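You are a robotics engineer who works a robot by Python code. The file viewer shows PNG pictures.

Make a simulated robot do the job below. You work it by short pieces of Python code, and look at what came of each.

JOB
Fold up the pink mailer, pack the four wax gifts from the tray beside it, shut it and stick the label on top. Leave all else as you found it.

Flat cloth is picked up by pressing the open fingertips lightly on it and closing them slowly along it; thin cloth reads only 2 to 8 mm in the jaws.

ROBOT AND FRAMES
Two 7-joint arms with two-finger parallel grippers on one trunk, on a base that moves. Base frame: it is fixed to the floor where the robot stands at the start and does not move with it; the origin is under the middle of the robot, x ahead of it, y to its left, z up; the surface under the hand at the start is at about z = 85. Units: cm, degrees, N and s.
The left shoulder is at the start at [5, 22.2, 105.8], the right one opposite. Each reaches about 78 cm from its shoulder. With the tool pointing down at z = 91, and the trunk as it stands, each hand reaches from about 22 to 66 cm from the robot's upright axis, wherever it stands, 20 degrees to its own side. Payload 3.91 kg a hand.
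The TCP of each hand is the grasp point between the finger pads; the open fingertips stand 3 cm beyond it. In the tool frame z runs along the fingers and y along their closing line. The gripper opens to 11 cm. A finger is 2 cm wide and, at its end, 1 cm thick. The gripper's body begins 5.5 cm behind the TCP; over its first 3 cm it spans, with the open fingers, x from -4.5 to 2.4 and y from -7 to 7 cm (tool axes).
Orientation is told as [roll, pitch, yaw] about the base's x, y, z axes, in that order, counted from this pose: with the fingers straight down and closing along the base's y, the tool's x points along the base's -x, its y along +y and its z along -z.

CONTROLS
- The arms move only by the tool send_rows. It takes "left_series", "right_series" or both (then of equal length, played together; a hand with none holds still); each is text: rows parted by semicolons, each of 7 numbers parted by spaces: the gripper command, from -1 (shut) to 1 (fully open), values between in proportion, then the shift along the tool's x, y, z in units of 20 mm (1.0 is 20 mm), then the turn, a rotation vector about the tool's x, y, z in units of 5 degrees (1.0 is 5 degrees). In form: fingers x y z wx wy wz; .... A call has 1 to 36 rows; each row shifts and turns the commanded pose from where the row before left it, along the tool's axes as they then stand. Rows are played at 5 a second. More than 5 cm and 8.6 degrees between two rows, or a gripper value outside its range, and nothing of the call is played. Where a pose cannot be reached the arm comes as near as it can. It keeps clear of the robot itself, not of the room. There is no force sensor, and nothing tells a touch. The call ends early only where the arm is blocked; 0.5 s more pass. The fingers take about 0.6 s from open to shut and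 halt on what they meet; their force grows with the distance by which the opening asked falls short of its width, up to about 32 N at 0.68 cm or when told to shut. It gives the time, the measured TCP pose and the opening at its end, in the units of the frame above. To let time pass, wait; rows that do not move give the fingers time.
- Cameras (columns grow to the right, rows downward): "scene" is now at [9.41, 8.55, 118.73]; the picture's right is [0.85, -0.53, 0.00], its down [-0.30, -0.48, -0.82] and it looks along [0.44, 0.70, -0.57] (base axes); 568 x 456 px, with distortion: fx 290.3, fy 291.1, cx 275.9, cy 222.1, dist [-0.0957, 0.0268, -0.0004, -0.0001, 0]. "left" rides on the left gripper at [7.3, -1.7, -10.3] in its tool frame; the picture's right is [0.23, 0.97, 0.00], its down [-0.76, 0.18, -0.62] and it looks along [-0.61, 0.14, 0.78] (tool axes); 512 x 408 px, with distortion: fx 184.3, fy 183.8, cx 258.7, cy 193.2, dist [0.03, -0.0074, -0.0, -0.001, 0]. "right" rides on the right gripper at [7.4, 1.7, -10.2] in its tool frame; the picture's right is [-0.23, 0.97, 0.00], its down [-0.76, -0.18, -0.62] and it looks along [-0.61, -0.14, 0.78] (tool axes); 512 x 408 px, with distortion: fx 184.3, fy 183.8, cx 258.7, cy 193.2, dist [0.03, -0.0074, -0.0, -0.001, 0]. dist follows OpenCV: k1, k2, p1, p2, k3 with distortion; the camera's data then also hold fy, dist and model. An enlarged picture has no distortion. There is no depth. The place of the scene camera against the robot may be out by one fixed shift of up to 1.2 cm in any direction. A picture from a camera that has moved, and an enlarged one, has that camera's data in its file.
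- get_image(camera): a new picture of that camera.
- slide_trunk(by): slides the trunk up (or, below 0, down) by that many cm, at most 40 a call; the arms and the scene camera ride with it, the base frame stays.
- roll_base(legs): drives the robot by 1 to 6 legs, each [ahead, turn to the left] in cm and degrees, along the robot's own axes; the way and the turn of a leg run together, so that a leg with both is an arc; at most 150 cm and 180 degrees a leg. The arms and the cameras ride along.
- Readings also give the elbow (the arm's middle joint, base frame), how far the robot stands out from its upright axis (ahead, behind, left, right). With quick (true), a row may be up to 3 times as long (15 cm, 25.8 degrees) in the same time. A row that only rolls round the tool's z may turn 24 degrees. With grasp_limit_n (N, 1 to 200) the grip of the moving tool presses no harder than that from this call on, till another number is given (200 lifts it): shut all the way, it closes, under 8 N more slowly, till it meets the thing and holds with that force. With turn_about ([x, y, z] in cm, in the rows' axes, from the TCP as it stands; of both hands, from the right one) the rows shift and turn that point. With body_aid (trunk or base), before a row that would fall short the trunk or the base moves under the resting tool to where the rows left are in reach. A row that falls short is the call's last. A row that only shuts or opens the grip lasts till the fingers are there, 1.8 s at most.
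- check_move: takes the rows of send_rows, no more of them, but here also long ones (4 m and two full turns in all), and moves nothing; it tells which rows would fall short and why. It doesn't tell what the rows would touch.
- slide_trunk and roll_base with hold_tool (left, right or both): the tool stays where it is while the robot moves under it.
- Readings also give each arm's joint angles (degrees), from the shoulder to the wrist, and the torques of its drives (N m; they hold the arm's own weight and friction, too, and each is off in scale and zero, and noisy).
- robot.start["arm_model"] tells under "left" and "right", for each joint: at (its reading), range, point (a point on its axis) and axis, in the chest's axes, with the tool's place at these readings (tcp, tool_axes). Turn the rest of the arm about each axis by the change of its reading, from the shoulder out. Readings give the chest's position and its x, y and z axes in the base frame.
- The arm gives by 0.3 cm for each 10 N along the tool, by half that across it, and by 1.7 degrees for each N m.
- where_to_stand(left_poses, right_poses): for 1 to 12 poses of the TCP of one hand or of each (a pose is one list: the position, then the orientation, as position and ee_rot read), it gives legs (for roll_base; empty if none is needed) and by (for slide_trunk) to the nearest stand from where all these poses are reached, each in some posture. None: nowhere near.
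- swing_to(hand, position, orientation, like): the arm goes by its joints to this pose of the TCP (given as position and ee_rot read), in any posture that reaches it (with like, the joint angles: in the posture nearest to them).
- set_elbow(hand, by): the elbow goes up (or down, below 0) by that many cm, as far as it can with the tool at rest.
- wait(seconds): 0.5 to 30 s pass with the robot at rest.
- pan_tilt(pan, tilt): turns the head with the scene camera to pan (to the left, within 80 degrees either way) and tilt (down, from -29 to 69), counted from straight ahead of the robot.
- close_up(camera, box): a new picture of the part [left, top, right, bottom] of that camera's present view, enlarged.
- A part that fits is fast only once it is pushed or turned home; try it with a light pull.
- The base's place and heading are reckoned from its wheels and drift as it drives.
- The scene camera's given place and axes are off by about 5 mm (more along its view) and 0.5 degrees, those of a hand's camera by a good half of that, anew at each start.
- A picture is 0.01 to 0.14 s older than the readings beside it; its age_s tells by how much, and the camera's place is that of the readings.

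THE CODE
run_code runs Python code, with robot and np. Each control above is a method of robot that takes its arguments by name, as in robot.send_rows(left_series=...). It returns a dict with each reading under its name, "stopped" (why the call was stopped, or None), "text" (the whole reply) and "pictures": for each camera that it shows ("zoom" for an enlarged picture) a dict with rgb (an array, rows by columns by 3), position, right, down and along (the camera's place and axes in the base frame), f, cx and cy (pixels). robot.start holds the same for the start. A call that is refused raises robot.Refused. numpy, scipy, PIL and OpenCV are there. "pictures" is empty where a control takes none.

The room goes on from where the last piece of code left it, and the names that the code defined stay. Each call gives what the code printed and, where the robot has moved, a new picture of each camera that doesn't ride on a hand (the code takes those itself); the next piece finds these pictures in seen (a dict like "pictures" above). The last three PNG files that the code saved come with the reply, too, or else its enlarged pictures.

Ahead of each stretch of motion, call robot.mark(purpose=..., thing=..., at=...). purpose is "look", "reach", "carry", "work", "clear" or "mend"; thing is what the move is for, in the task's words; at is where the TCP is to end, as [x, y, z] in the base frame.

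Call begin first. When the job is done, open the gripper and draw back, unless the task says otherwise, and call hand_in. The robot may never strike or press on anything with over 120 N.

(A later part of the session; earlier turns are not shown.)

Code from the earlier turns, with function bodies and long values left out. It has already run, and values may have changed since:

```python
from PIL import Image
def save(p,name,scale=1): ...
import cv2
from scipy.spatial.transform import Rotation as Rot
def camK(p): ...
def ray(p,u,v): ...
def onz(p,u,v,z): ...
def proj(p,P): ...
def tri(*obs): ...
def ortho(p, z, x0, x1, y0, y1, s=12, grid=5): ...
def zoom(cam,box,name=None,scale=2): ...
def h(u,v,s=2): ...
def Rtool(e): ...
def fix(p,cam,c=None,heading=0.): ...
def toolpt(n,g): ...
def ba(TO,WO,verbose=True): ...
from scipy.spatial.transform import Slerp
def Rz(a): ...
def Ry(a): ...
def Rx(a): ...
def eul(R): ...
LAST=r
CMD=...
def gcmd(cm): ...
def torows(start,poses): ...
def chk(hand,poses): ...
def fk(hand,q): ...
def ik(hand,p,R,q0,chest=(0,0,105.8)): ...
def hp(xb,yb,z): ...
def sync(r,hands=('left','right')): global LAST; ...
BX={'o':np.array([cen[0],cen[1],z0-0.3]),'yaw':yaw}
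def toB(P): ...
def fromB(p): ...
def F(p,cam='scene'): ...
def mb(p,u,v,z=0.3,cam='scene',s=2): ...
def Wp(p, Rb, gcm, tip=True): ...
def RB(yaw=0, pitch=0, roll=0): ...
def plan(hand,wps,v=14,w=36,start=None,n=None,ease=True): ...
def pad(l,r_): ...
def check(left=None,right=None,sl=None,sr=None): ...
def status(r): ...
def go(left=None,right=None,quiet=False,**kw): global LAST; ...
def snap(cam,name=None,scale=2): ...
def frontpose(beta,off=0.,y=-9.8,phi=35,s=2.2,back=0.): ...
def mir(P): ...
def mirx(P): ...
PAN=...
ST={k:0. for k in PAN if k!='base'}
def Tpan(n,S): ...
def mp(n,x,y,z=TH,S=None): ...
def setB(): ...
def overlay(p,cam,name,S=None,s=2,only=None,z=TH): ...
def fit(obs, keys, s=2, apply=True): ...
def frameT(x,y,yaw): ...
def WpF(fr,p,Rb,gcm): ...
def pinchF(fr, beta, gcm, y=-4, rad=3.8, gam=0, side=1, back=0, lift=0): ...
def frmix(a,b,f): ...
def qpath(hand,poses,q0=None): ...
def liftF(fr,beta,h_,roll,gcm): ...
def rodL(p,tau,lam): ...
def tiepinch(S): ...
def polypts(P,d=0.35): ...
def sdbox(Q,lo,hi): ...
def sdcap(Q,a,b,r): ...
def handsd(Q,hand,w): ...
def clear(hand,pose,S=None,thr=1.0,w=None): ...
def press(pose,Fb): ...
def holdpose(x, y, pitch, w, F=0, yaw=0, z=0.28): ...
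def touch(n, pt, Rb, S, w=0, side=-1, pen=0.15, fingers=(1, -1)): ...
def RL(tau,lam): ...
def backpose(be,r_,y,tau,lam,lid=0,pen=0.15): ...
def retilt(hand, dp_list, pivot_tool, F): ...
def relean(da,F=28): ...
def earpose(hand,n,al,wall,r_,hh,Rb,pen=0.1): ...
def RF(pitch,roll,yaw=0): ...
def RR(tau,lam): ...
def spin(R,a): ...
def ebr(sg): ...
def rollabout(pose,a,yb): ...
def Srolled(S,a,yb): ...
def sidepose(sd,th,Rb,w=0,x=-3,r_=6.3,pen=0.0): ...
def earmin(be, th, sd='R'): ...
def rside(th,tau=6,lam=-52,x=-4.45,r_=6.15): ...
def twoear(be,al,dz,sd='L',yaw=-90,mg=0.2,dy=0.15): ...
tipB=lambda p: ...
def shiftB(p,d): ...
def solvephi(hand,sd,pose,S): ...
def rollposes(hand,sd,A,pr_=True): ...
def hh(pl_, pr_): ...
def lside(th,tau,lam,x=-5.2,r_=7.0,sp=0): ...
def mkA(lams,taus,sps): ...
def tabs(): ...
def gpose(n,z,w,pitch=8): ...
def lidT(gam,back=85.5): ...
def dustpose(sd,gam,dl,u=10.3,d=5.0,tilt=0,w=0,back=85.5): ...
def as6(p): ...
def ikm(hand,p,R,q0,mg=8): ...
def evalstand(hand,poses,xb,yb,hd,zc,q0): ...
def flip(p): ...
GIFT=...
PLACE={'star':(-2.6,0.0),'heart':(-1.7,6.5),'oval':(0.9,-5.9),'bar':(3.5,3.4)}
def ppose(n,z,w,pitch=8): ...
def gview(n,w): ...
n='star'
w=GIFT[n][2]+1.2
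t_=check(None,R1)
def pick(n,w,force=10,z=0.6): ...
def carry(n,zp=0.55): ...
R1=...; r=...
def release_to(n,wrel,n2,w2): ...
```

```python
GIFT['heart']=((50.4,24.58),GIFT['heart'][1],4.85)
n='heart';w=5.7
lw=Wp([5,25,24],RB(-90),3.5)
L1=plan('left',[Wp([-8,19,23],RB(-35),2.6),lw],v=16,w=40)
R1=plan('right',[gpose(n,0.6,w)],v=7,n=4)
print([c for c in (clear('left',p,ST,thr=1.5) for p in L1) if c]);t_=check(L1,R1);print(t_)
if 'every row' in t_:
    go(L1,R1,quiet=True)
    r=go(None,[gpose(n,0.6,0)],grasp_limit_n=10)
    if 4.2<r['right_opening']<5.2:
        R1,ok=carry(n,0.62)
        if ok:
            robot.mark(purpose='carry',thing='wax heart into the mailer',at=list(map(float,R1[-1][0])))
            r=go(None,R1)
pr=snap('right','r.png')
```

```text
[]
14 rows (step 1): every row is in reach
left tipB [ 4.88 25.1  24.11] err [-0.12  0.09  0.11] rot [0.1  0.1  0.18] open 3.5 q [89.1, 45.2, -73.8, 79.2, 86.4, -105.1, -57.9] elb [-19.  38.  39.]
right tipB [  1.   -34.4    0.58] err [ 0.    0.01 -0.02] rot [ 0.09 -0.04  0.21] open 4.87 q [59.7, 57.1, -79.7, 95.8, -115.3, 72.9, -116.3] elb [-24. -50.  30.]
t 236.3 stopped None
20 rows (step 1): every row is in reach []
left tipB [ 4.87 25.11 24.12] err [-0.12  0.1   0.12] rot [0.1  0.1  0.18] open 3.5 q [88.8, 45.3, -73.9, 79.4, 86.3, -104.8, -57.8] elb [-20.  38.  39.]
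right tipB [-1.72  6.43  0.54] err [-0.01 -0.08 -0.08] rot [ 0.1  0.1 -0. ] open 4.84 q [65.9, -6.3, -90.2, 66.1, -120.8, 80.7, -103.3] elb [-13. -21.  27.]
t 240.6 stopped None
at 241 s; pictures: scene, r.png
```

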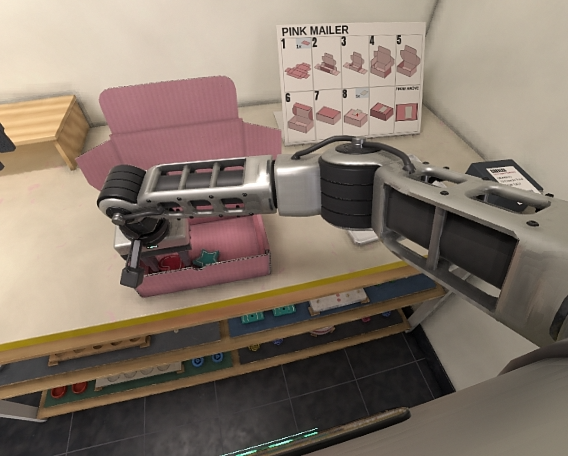

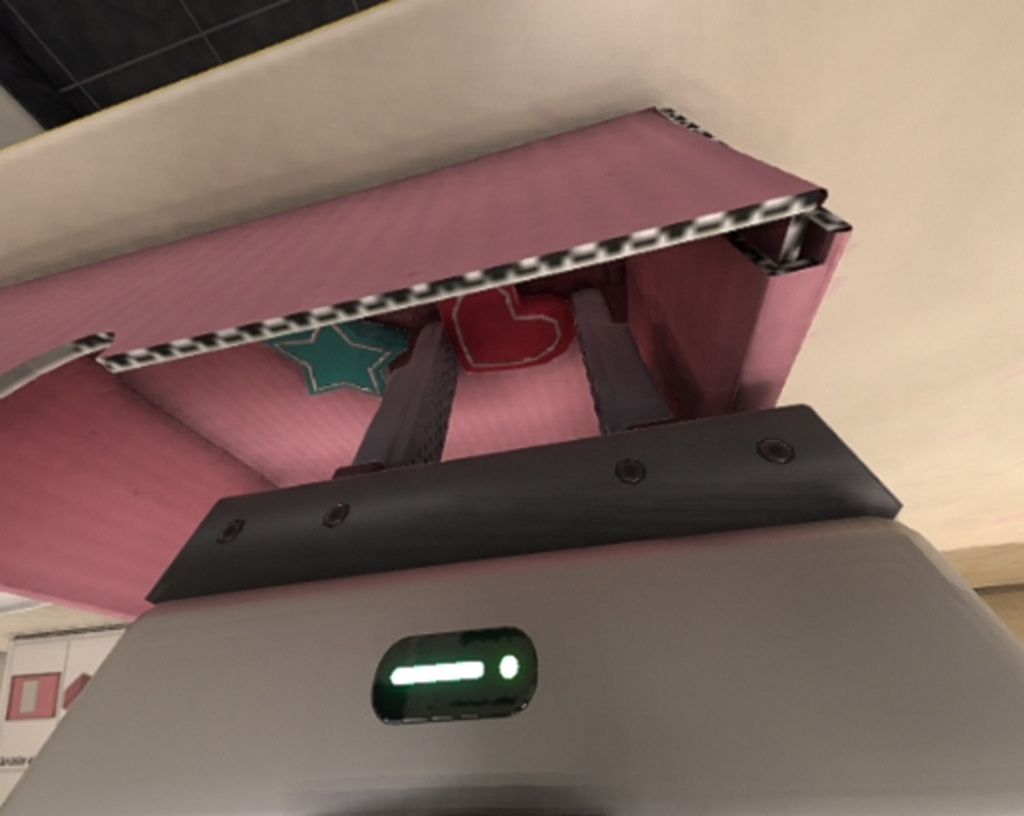

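```python
import inspect
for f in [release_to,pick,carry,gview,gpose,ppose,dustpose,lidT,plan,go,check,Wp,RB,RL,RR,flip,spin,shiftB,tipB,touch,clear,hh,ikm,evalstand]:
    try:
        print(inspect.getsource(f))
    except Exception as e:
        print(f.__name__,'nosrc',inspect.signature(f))
print(GIFT,PLACE,ST,BX)
status()
```

```text
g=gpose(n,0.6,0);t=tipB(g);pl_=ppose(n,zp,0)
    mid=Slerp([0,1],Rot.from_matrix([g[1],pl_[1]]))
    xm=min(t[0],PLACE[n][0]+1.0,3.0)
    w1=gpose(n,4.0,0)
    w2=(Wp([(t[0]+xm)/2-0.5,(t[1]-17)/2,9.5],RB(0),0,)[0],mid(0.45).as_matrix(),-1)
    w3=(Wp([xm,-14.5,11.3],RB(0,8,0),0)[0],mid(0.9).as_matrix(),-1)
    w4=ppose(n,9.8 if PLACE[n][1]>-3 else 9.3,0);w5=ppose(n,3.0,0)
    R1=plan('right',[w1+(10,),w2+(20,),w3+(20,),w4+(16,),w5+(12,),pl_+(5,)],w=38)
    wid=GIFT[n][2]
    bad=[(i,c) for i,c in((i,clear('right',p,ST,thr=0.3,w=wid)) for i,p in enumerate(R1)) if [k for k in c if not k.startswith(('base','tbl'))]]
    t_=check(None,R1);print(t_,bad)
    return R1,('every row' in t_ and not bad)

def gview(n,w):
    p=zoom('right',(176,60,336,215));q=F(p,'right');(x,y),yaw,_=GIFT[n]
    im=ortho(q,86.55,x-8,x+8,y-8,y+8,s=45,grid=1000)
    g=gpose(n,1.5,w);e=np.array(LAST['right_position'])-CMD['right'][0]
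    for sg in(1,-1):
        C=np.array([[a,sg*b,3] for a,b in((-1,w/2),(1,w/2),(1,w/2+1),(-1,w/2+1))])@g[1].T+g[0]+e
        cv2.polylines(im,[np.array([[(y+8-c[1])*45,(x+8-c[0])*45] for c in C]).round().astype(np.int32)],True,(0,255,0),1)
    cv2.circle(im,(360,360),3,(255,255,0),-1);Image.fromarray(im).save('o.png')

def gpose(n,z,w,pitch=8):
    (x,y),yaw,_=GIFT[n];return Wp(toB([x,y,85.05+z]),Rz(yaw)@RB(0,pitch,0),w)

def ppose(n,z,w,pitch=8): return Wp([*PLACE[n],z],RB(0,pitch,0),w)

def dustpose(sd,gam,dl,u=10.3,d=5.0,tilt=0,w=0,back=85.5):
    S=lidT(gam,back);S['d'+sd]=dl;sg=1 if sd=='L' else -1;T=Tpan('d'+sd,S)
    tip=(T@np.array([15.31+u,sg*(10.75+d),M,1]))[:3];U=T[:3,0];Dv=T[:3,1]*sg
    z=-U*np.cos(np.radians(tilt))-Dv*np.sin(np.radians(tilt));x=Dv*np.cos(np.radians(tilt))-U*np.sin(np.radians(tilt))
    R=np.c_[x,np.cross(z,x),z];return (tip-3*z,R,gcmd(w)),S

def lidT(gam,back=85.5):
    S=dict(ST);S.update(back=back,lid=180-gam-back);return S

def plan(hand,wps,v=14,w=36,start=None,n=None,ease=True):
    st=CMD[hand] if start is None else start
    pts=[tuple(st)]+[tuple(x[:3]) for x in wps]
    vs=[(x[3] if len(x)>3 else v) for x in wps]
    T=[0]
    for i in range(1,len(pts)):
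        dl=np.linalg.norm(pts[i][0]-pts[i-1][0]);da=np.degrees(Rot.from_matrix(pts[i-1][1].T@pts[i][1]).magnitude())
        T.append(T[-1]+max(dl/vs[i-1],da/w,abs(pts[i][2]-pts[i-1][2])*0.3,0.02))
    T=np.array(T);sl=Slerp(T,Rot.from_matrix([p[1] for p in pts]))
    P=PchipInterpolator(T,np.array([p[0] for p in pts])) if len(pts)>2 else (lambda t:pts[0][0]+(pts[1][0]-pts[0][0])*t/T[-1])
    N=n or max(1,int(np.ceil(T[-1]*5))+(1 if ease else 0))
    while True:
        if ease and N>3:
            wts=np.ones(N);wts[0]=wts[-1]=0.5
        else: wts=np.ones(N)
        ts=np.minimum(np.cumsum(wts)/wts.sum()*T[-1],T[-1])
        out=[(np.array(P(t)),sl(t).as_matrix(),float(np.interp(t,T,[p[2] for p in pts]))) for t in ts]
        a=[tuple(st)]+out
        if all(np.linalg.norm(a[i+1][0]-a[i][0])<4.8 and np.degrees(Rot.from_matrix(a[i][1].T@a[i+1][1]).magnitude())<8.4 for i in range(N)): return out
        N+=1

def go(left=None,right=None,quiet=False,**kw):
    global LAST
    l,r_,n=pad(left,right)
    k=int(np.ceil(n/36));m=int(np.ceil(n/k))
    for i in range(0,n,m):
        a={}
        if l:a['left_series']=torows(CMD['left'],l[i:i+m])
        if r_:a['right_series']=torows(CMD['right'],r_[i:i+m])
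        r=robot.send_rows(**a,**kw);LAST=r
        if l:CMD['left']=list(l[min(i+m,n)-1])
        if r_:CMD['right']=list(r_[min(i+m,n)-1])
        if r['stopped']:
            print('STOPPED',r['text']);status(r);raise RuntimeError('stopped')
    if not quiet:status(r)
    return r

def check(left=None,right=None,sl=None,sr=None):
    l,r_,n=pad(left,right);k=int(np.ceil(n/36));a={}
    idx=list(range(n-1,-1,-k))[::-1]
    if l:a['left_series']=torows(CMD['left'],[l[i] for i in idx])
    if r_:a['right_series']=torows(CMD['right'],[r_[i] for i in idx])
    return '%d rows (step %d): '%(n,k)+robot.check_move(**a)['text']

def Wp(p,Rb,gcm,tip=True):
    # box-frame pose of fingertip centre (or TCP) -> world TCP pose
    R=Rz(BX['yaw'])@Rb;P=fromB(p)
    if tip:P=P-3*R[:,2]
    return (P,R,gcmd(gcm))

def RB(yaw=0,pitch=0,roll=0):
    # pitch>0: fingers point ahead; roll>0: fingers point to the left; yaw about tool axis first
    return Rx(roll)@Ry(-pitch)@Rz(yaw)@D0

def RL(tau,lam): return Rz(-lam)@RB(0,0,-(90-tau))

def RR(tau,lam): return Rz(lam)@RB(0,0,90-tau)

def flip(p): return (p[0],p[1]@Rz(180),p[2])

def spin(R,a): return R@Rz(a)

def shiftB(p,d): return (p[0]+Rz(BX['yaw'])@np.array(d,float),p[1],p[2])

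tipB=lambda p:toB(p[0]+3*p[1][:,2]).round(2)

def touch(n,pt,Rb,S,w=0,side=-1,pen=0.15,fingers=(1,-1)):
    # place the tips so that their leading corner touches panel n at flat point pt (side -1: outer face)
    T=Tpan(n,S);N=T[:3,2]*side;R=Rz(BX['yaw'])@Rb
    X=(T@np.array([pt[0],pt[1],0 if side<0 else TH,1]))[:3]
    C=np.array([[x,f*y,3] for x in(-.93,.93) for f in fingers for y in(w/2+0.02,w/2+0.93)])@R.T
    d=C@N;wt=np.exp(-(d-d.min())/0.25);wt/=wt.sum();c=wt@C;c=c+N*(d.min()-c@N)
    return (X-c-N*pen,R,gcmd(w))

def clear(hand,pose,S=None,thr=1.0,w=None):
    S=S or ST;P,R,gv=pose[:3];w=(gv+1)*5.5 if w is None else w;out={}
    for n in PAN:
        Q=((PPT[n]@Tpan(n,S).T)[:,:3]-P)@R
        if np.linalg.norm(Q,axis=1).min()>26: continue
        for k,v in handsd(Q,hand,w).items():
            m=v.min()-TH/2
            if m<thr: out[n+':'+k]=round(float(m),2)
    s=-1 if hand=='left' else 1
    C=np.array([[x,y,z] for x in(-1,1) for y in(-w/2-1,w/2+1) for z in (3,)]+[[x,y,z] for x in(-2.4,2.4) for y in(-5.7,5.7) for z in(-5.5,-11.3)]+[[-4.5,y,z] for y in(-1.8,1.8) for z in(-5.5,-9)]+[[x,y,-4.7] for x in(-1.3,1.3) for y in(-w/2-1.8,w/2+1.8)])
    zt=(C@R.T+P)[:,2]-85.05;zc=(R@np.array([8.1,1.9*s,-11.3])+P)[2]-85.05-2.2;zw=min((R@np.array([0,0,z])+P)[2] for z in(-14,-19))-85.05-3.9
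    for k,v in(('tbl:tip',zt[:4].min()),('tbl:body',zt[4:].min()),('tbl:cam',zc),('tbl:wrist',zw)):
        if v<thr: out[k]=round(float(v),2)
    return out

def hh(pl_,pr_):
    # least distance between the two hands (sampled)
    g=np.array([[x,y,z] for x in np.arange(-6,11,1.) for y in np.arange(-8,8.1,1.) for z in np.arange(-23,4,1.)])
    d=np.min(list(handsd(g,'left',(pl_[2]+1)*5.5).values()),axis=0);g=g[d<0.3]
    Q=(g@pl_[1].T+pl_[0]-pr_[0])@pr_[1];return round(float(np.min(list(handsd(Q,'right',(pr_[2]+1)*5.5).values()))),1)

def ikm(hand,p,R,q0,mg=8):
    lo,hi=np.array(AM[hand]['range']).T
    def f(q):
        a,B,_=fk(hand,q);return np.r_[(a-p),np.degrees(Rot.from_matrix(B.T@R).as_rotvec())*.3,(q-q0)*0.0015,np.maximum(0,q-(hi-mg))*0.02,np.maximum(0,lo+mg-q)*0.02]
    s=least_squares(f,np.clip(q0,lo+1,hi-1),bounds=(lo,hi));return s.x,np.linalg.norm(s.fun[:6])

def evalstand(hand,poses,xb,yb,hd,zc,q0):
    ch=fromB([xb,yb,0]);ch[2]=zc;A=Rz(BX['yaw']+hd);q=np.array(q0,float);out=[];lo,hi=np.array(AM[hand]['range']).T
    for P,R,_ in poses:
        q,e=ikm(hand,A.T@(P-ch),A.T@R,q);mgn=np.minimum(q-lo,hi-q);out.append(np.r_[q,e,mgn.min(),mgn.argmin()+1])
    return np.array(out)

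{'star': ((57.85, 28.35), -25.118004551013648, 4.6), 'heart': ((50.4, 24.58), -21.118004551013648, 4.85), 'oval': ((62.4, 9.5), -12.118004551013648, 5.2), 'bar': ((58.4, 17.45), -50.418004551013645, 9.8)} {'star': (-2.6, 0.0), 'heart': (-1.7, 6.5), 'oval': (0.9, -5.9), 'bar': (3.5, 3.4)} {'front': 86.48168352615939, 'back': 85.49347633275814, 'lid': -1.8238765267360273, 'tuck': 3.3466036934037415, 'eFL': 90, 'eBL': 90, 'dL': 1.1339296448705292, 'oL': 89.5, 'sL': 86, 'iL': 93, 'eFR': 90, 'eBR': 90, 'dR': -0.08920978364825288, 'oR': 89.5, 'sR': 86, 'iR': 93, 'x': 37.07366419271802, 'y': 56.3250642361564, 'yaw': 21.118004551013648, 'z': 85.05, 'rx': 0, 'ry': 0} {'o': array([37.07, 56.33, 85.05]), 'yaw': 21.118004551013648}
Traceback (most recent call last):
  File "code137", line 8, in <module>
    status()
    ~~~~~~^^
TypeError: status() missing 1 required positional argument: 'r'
at 241 s; pictures: none, as the robot has not moved
```

```python
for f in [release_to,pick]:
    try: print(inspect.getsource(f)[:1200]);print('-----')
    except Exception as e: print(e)
status(LAST)
p=snap('right','a.png');p2=snap('scene','b.png')
```

```text
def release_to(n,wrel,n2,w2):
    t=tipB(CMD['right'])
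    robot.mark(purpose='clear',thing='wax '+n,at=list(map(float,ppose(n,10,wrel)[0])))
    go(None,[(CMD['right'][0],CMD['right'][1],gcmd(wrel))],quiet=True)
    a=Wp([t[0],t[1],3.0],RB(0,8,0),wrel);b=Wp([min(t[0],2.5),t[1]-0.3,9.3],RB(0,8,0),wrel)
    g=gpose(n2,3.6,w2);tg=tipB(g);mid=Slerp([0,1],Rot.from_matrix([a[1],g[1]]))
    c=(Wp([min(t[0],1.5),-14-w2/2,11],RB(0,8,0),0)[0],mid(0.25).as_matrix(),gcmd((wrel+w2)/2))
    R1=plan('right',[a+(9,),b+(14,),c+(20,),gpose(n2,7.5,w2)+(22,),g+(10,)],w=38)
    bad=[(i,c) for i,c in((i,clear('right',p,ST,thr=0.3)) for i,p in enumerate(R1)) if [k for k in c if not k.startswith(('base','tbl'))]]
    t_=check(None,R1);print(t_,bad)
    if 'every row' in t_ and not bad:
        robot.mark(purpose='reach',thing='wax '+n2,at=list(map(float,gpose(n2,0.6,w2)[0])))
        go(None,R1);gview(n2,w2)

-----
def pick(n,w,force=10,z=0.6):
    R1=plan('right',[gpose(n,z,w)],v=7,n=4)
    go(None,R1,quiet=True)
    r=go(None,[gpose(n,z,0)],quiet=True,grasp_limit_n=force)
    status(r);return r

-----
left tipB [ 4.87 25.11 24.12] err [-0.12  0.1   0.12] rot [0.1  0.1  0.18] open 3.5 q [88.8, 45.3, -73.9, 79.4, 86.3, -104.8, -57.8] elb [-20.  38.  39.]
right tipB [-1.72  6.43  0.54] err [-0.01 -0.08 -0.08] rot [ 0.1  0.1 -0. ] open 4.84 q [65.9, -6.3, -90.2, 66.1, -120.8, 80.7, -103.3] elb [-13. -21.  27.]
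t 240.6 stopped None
at 241 s; pictures: a.png, b.png
```

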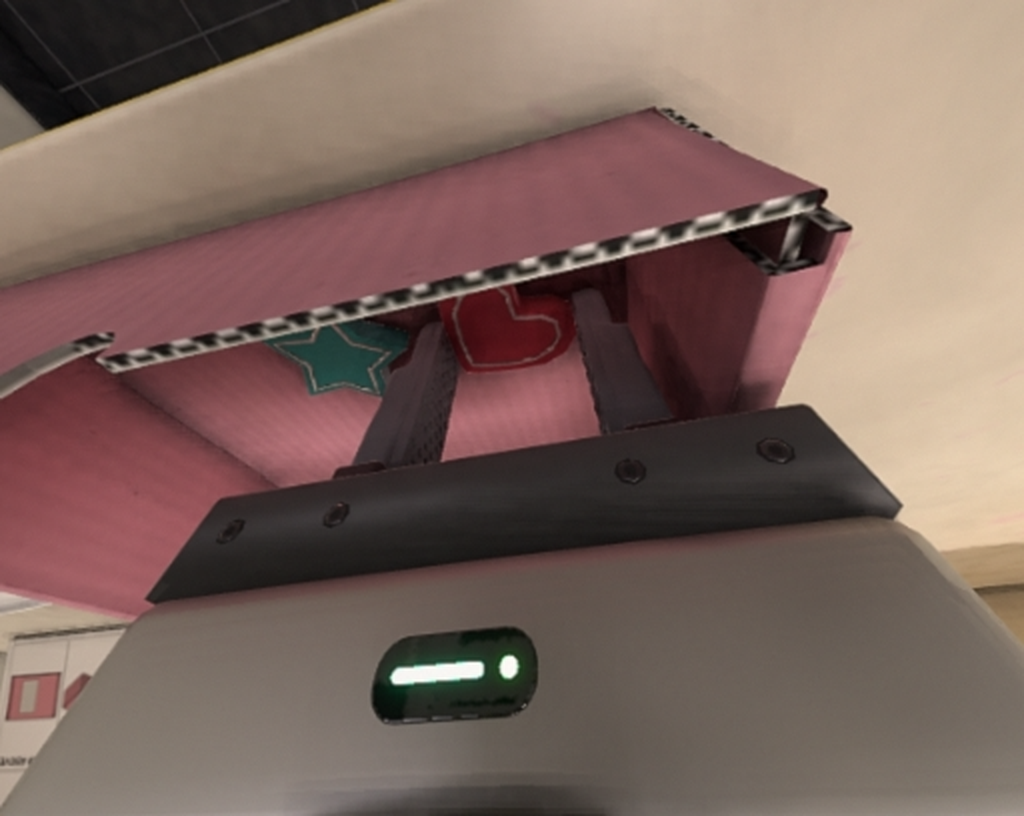

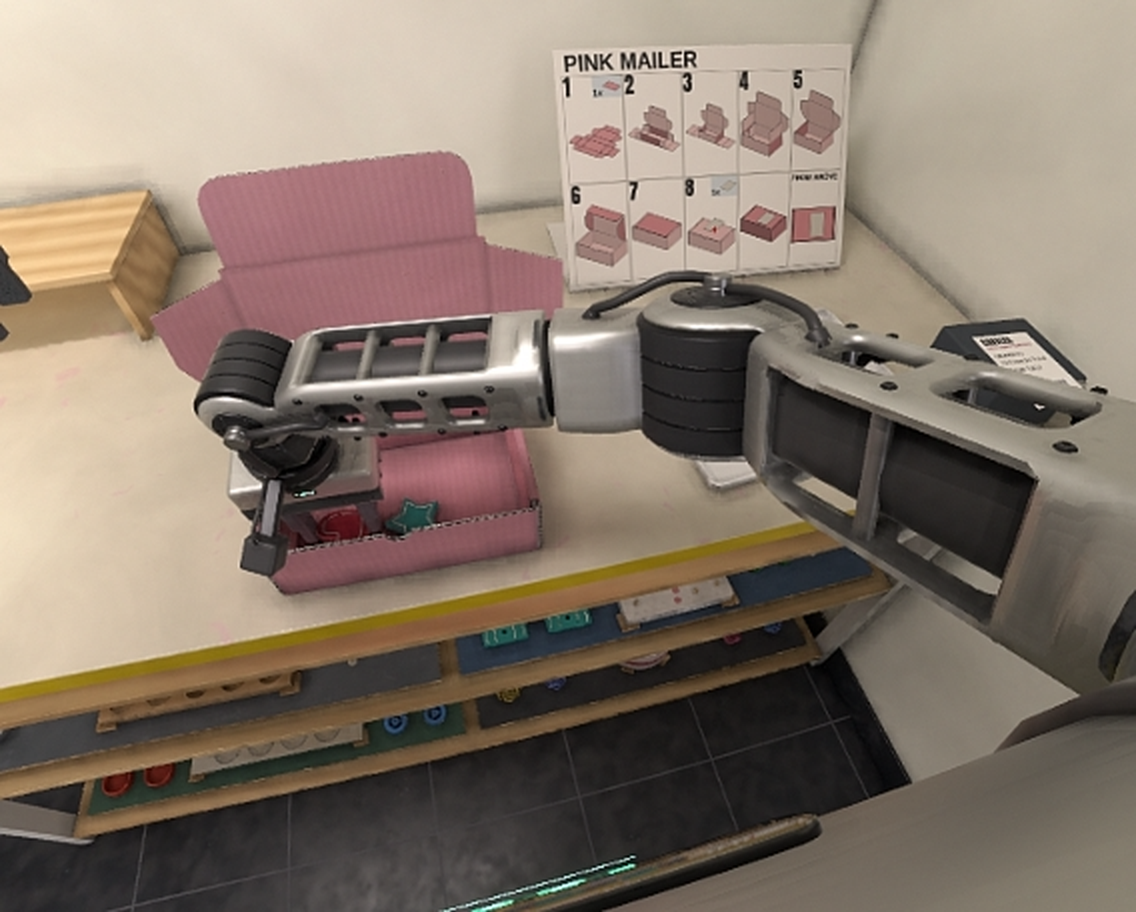

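```python
release_to('heart',5.5,'oval',6.4)
```

```text
26 rows (step 1): every row is in reach []
left tipB [ 4.87 25.11 24.11] err [-0.12  0.1   0.11] rot [0.1  0.1  0.18] open 3.5 q [88.9, 45.2, -73.8, 79.3, 86.3, -104.9, -57.8] elb [-20.  38.  39.]
right tipB [  6.9  -52.78   3.63] err [0.14 0.04 0.03] rot [-0.24 -0.15  0.27] open 6.33 q [64.2, 59.5, -74.3, 60.3, -99.9, 69.8, -166.3] elb [-24. -51.  32.]
t 246.8 stopped None
at 247 s; pictures: scene, o.png
```

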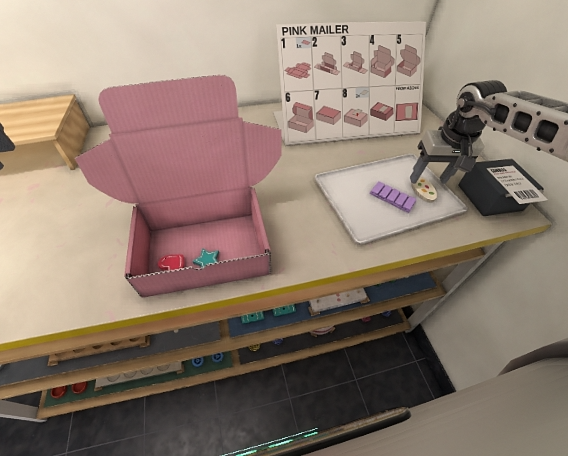

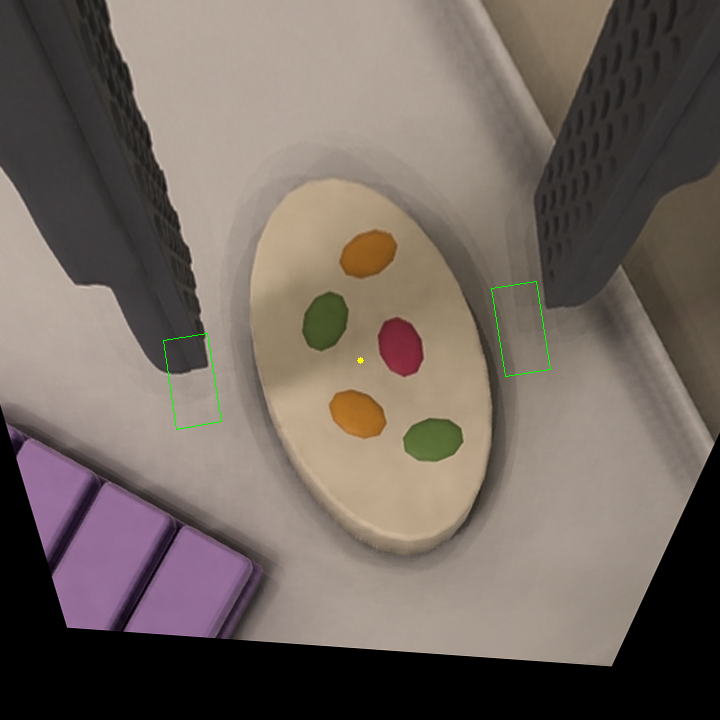

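```python
GIFT['oval']=((62.42,9.27),GIFT['oval'][1]+1.5,5.1)
print(check(None,plan('right',[gpose('oval',0.6,6.4)],v=7,n=4)))
r=pick('oval',6.4)
R1,ok=carry('oval',0.62)
p=snap('right','a.png')
```

```text
4 rows (step 1): every row is in reach
left tipB [ 4.88 25.1  24.11] err [-0.11  0.1   0.11] rot [0.1  0.1  0.18] open 3.5 q [88.9, 45.2, -73.8, 79.3, 86.3, -104.9, -57.8] elb [-20.  38.  39.]
right tipB [  6.86 -53.06   0.61] err [ 0.16 -0.02  0.01] rot [-0.13 -0.18  0.39] open 5.0 q [61.5, 57.1, -74.6, 55.9, -99.2, 66.2, -169.9] elb [-24. -50.  31.]
t 249.4 stopped None
22 rows (step 1): every row is in reach []
at 249 s; pictures: scene, a.png
```

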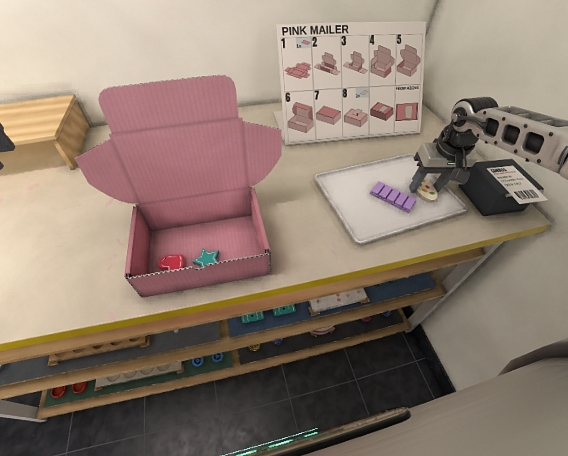

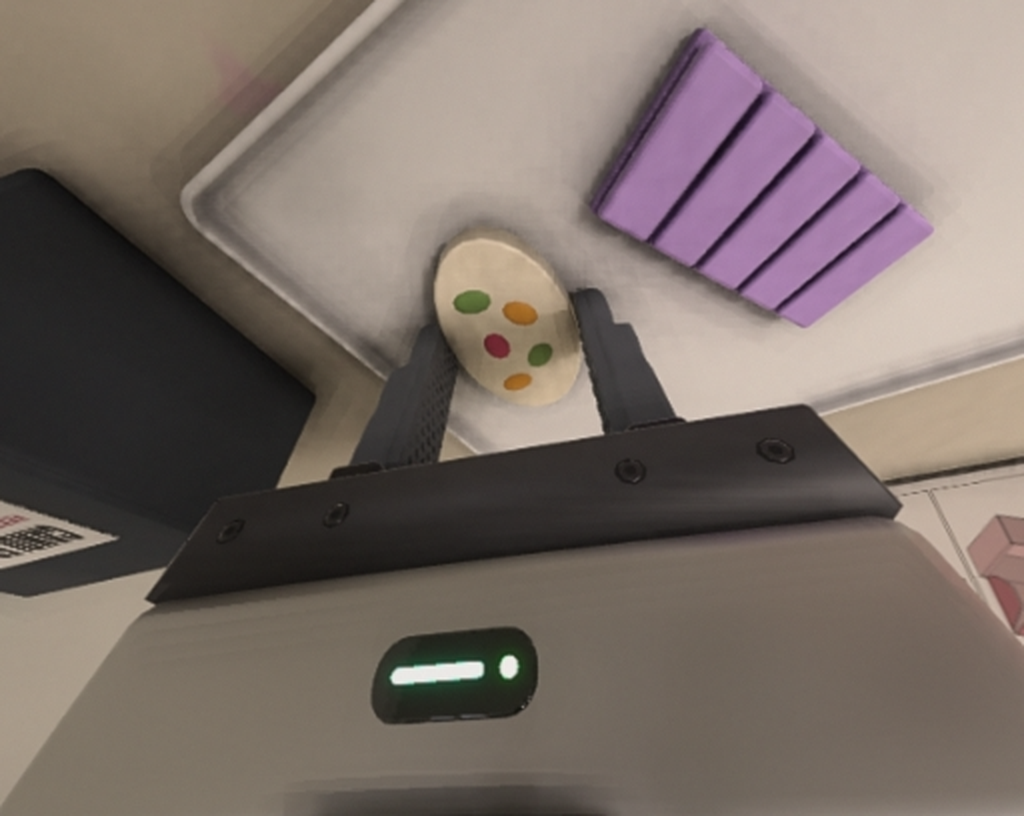

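```python
p=zoom('scene',(120,200,280,310));q=F(p,'scene')
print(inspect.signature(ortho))
def boxtop(q,z=1.6,name='o.png',s=30):
    # plan view in box frame
    xs=np.arange(9,-9,-1/s);ys=np.arange(13,-13,-1/s)
    G=np.array([[x,y,z] for x in xs for y in ys]);W=G@Rz(BX['yaw']).T+BX['o']
    d=W-np.array(q['position']);X=d@np.array(q['right']);Y=d@np.array(q['down']);Z=d@np.array(q['along'])
    u=(q['f']*X/Z+q['cx']).reshape(len(xs),-1).astype(np.float32);v=(q['f']*Y/Z+q['cy']).reshape(len(xs),-1).astype(np.float32)
    im=cv2.remap(q['rgb'],u,v,cv2.INTER_LINEAR)
    for x in range(-8,9,2): cv2.line(im,(0,int((9-x)*s)),(im.shape[1],int((9-x)*s)),(255,255,255) if x==0 else (120,120,120),1)
    for y in range(-12,13,2): cv2.line(im,(int((13-y)*s),0),(int((13-y)*s),im.shape[0]),(255,255,255) if y==0 else (120,120,120),1)
    Image.fromarray(im).save(name)
print(q.keys())
boxtop(q)
```

```text
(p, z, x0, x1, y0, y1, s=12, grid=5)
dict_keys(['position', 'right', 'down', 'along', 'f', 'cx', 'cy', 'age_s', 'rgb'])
at 249 s; pictures: o.png
```

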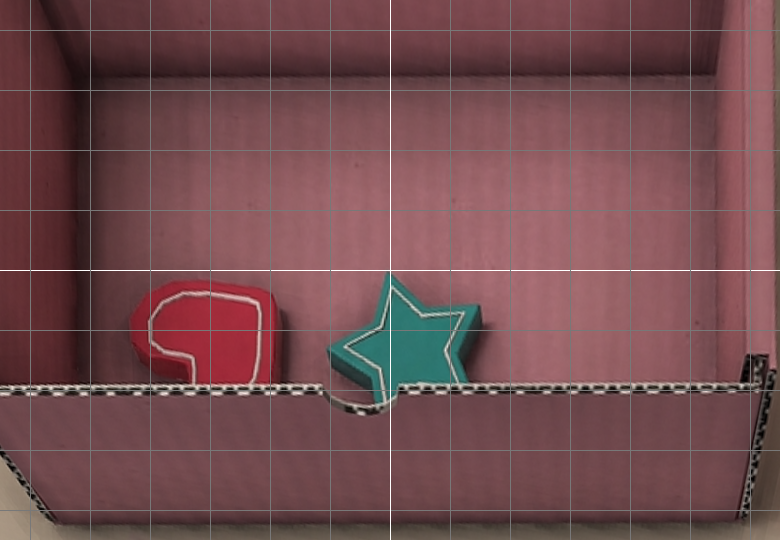

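```python
PLACE['oval']=(1.1,-6.1)
R1,ok=carry('oval',0.66)
if ok:
    robot.mark(purpose='carry',thing='wax oval',at=list(map(float,ppose('oval',0.66,0)[0])))
    go(None,R1)
    p=snap('right','a.png')
```

```text
22 rows (step 1): every row is in reach []
left tipB [ 4.87 25.11 24.1 ] err [-0.12  0.1   0.1 ] rot [0.1  0.1  0.18] open 3.5 q [89.2, 45.1, -73.8, 79.2, 86.4, -105.2, -57.9] elb [-19.  38.  38.]
right tipB [ 1.04 -6.08  0.57] err [-0.05  0.02 -0.09] rot [ 0.1  0.3 -0. ] open 5.0 q [66.3, 16.2, -88.0, 83.7, -119.6, 80.3, -108.9] elb [-13. -33.  27.]
t 254.1 stopped None
at 254 s; pictures: scene, a.png
```

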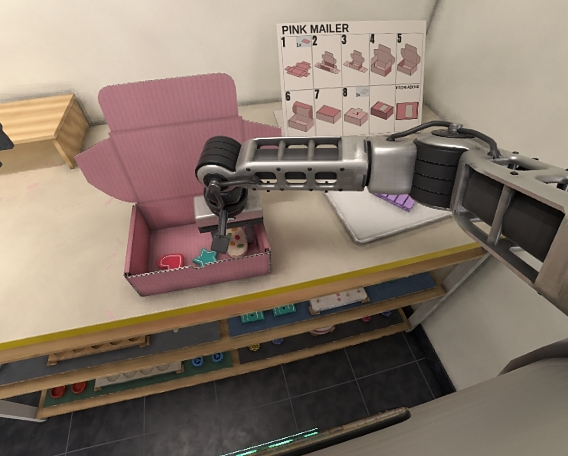

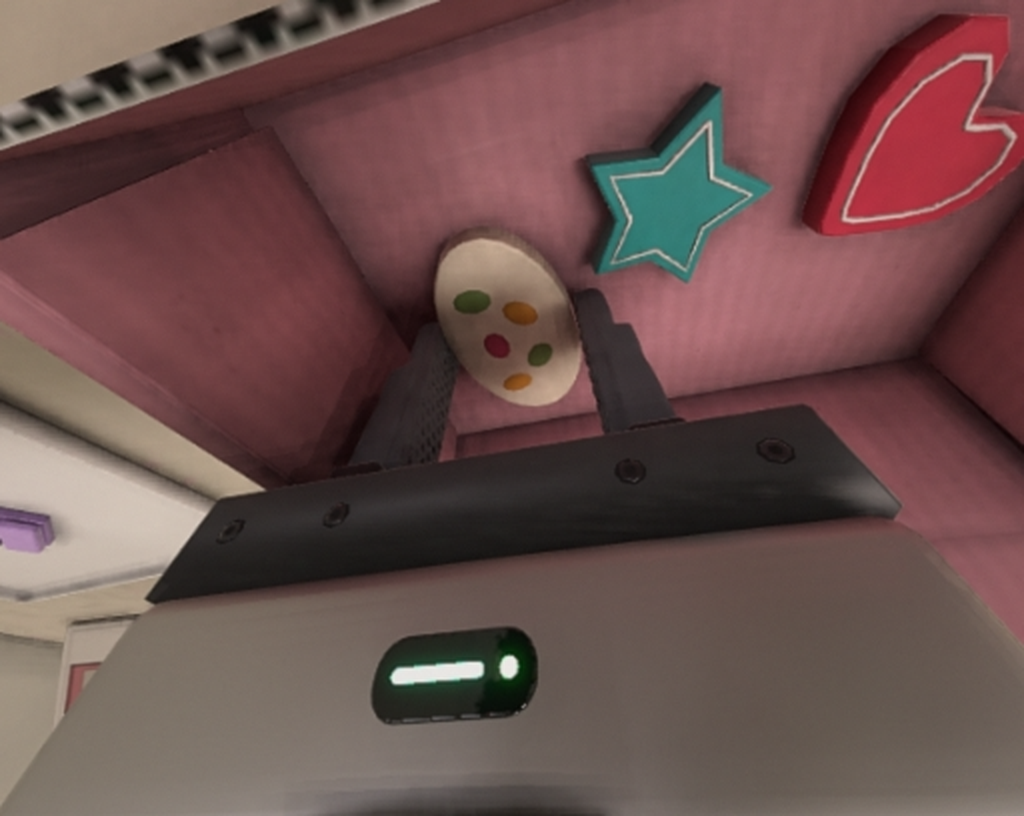

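```python
release_to('oval',5.8,'bar',10.9)
```

```text
19 rows (step 1): every row is in reach []
left tipB [ 4.88 25.1  24.11] err [-0.11  0.1   0.11] rot [0.1  0.1  0.18] open 3.5 q [88.9, 45.2, -73.8, 79.4, 86.3, -104.9, -57.8] elb [-20.  38.  39.]
right tipB [  6.02 -43.98   3.52] err [ 0.13 -0.03 -0.08] rot [-0.   0.   0.4] open 10.93 q [64.3, 55.9, -75.9, 75.7, -109.7, 76.8, -107.7] elb [-23. -50.  31.]
t 259.0 stopped None
at 259 s; pictures: scene, o.png
```

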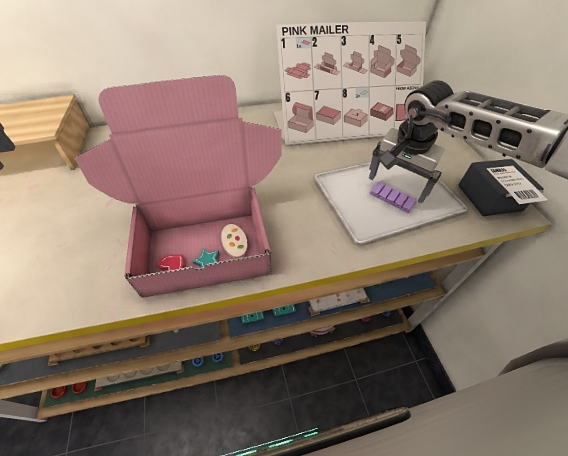

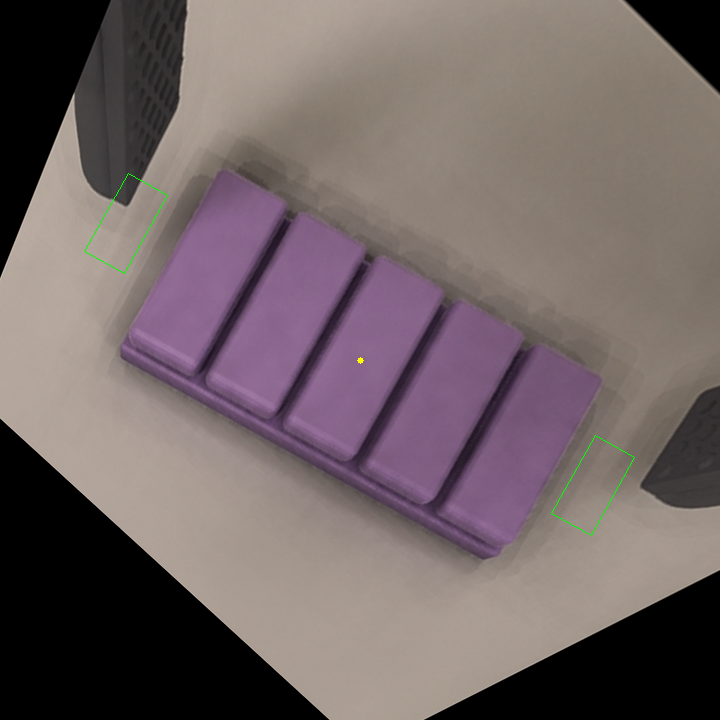

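```python
GIFT['bar']=((58.45,17.38),GIFT['bar'][1],9.6)
r=pick('bar',10.9)
R1,ok=carry('bar',0.66)
p=snap('right','a.png')
```

```text
left tipB [ 4.88 25.1  24.11] err [-0.11  0.1   0.11] rot [0.1  0.1  0.18] open 3.5 q [88.9, 45.2, -73.8, 79.4, 86.3, -104.9, -57.8] elb [-20.  38.  39.]
right tipB [  6.08 -44.2    0.54] err [ 0.18 -0.17 -0.06] rot [-0.13  0.15  0.37] open 9.95 q [61.6, 54.2, -76.7, 72.6, -110.6, 73.0, -108.3] elb [-23. -49.  30.]
t 261.3 stopped None
23 rows (step 1): every row is in reach []
at 261 s; pictures: scene, a.png
```

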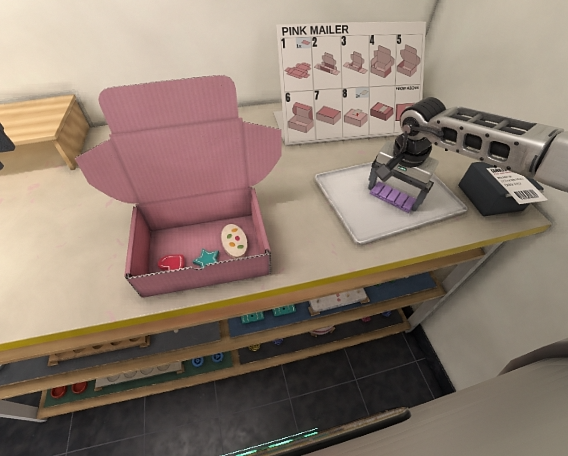

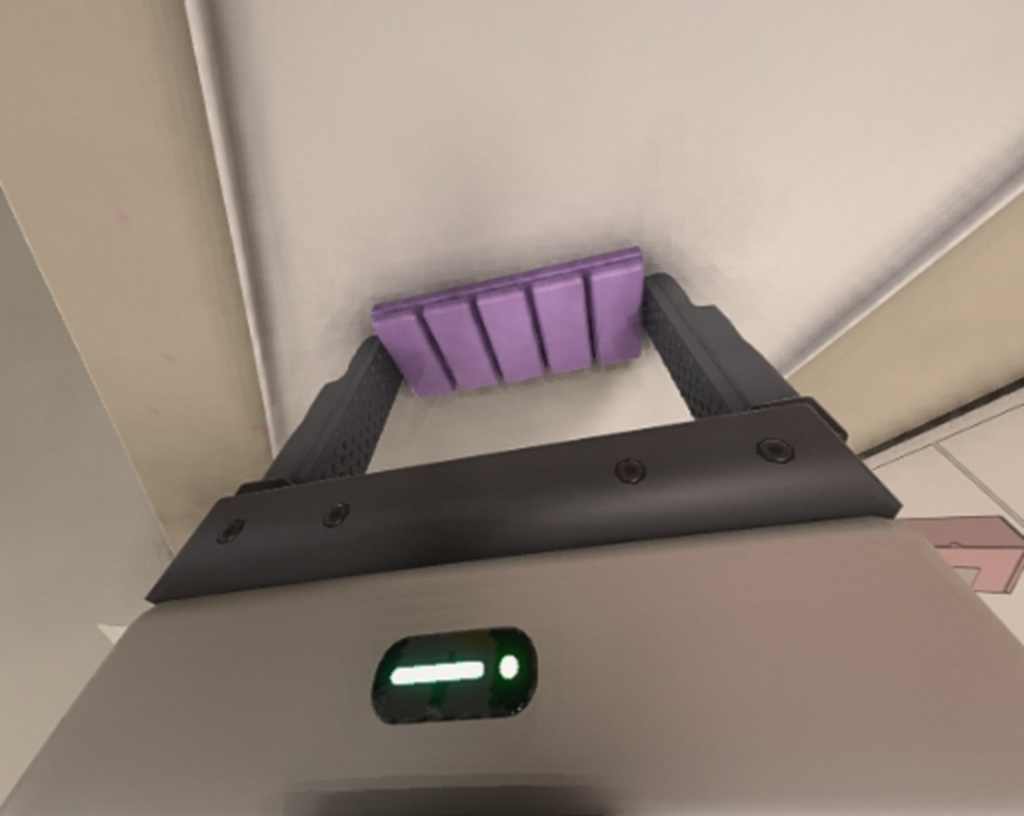

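```python
GIFT['bar']=(GIFT['bar'][0],GIFT['bar'][1],10.0)
PLACE['bar']=(3.6,3.3)
R1,ok=carry('bar',0.66)
if ok:
    robot.mark(purpose='carry',thing='wax bar',at=list(map(float,ppose('bar',0.66,0)[0])))
    go(None,R1)
    p=snap('right','a.png')
```

```text
23 rows (step 1): every row is in reach []
left tipB [ 4.87 25.1  24.11] err [-0.13  0.09  0.11] rot [0.1  0.1  0.18] open 3.5 q [88.9, 45.2, -73.8, 79.4, 86.3, -104.9, -57.8] elb [-20.  38.  39.]
right tipB [3.5  3.39 0.46] err [-0.09  0.1  -0.2 ] rot [-0.2   0.1   0.05] open 9.95 q [68.0, -4.7, -88.9, 57.5, -117.6, 77.7, -113.6] elb [-13. -21.  28.]
t 266.2 stopped None
at 266 s; pictures: scene, a.png
```

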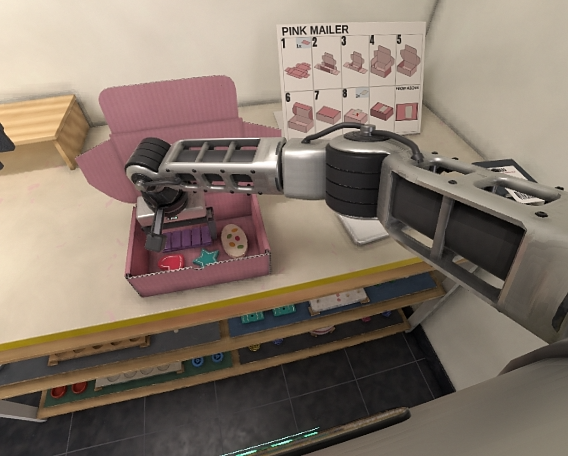

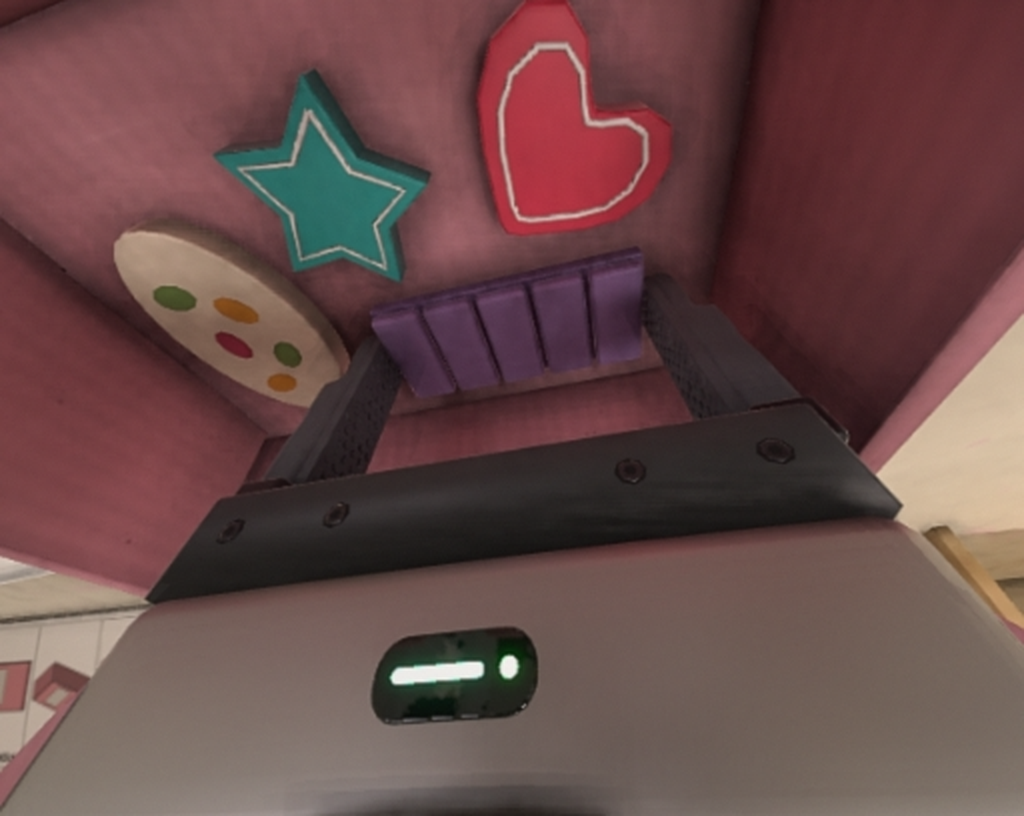

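```python
for k in ('lid','dL','dR','tuck'): print(k,PAN[k])
p=snap('scene','b.png');overlay(p,'scene','o.png',ST)
```

```text
(hand, poses, q0=None)
lid ('back', (15.31, 0), (0, -1), [(15.31, -10.75), (30.25, -10.75), (30.25, 10.75), (15.31, 10.75)])
dL ('lid', (0, 10.75), (1, 0), [(15.7, 10.75), (16.2, 12.65), (18.0, 14.75), (22, 17.55), (27.2, 17.55), (29.55, 10.75)])
dR ('lid', (0, -10.75), (-1, 0), [(15.7, -10.75), (16.2, -12.65), (18.0, -14.75), (22, -17.55), (27.2, -17.55), (29.55, -10.75)])
tuck ('lid', (30.25, 0), (0, -1), [(30.25, -10.15), (35.6, -10.15), (36.9, -9.6), (37.37, -8.4), (37.37, 8.4), (36.9, 9.6), (35.6, 10.15), (30.25, 10.15)])
at 266 s; pictures: b.png, o.png
```

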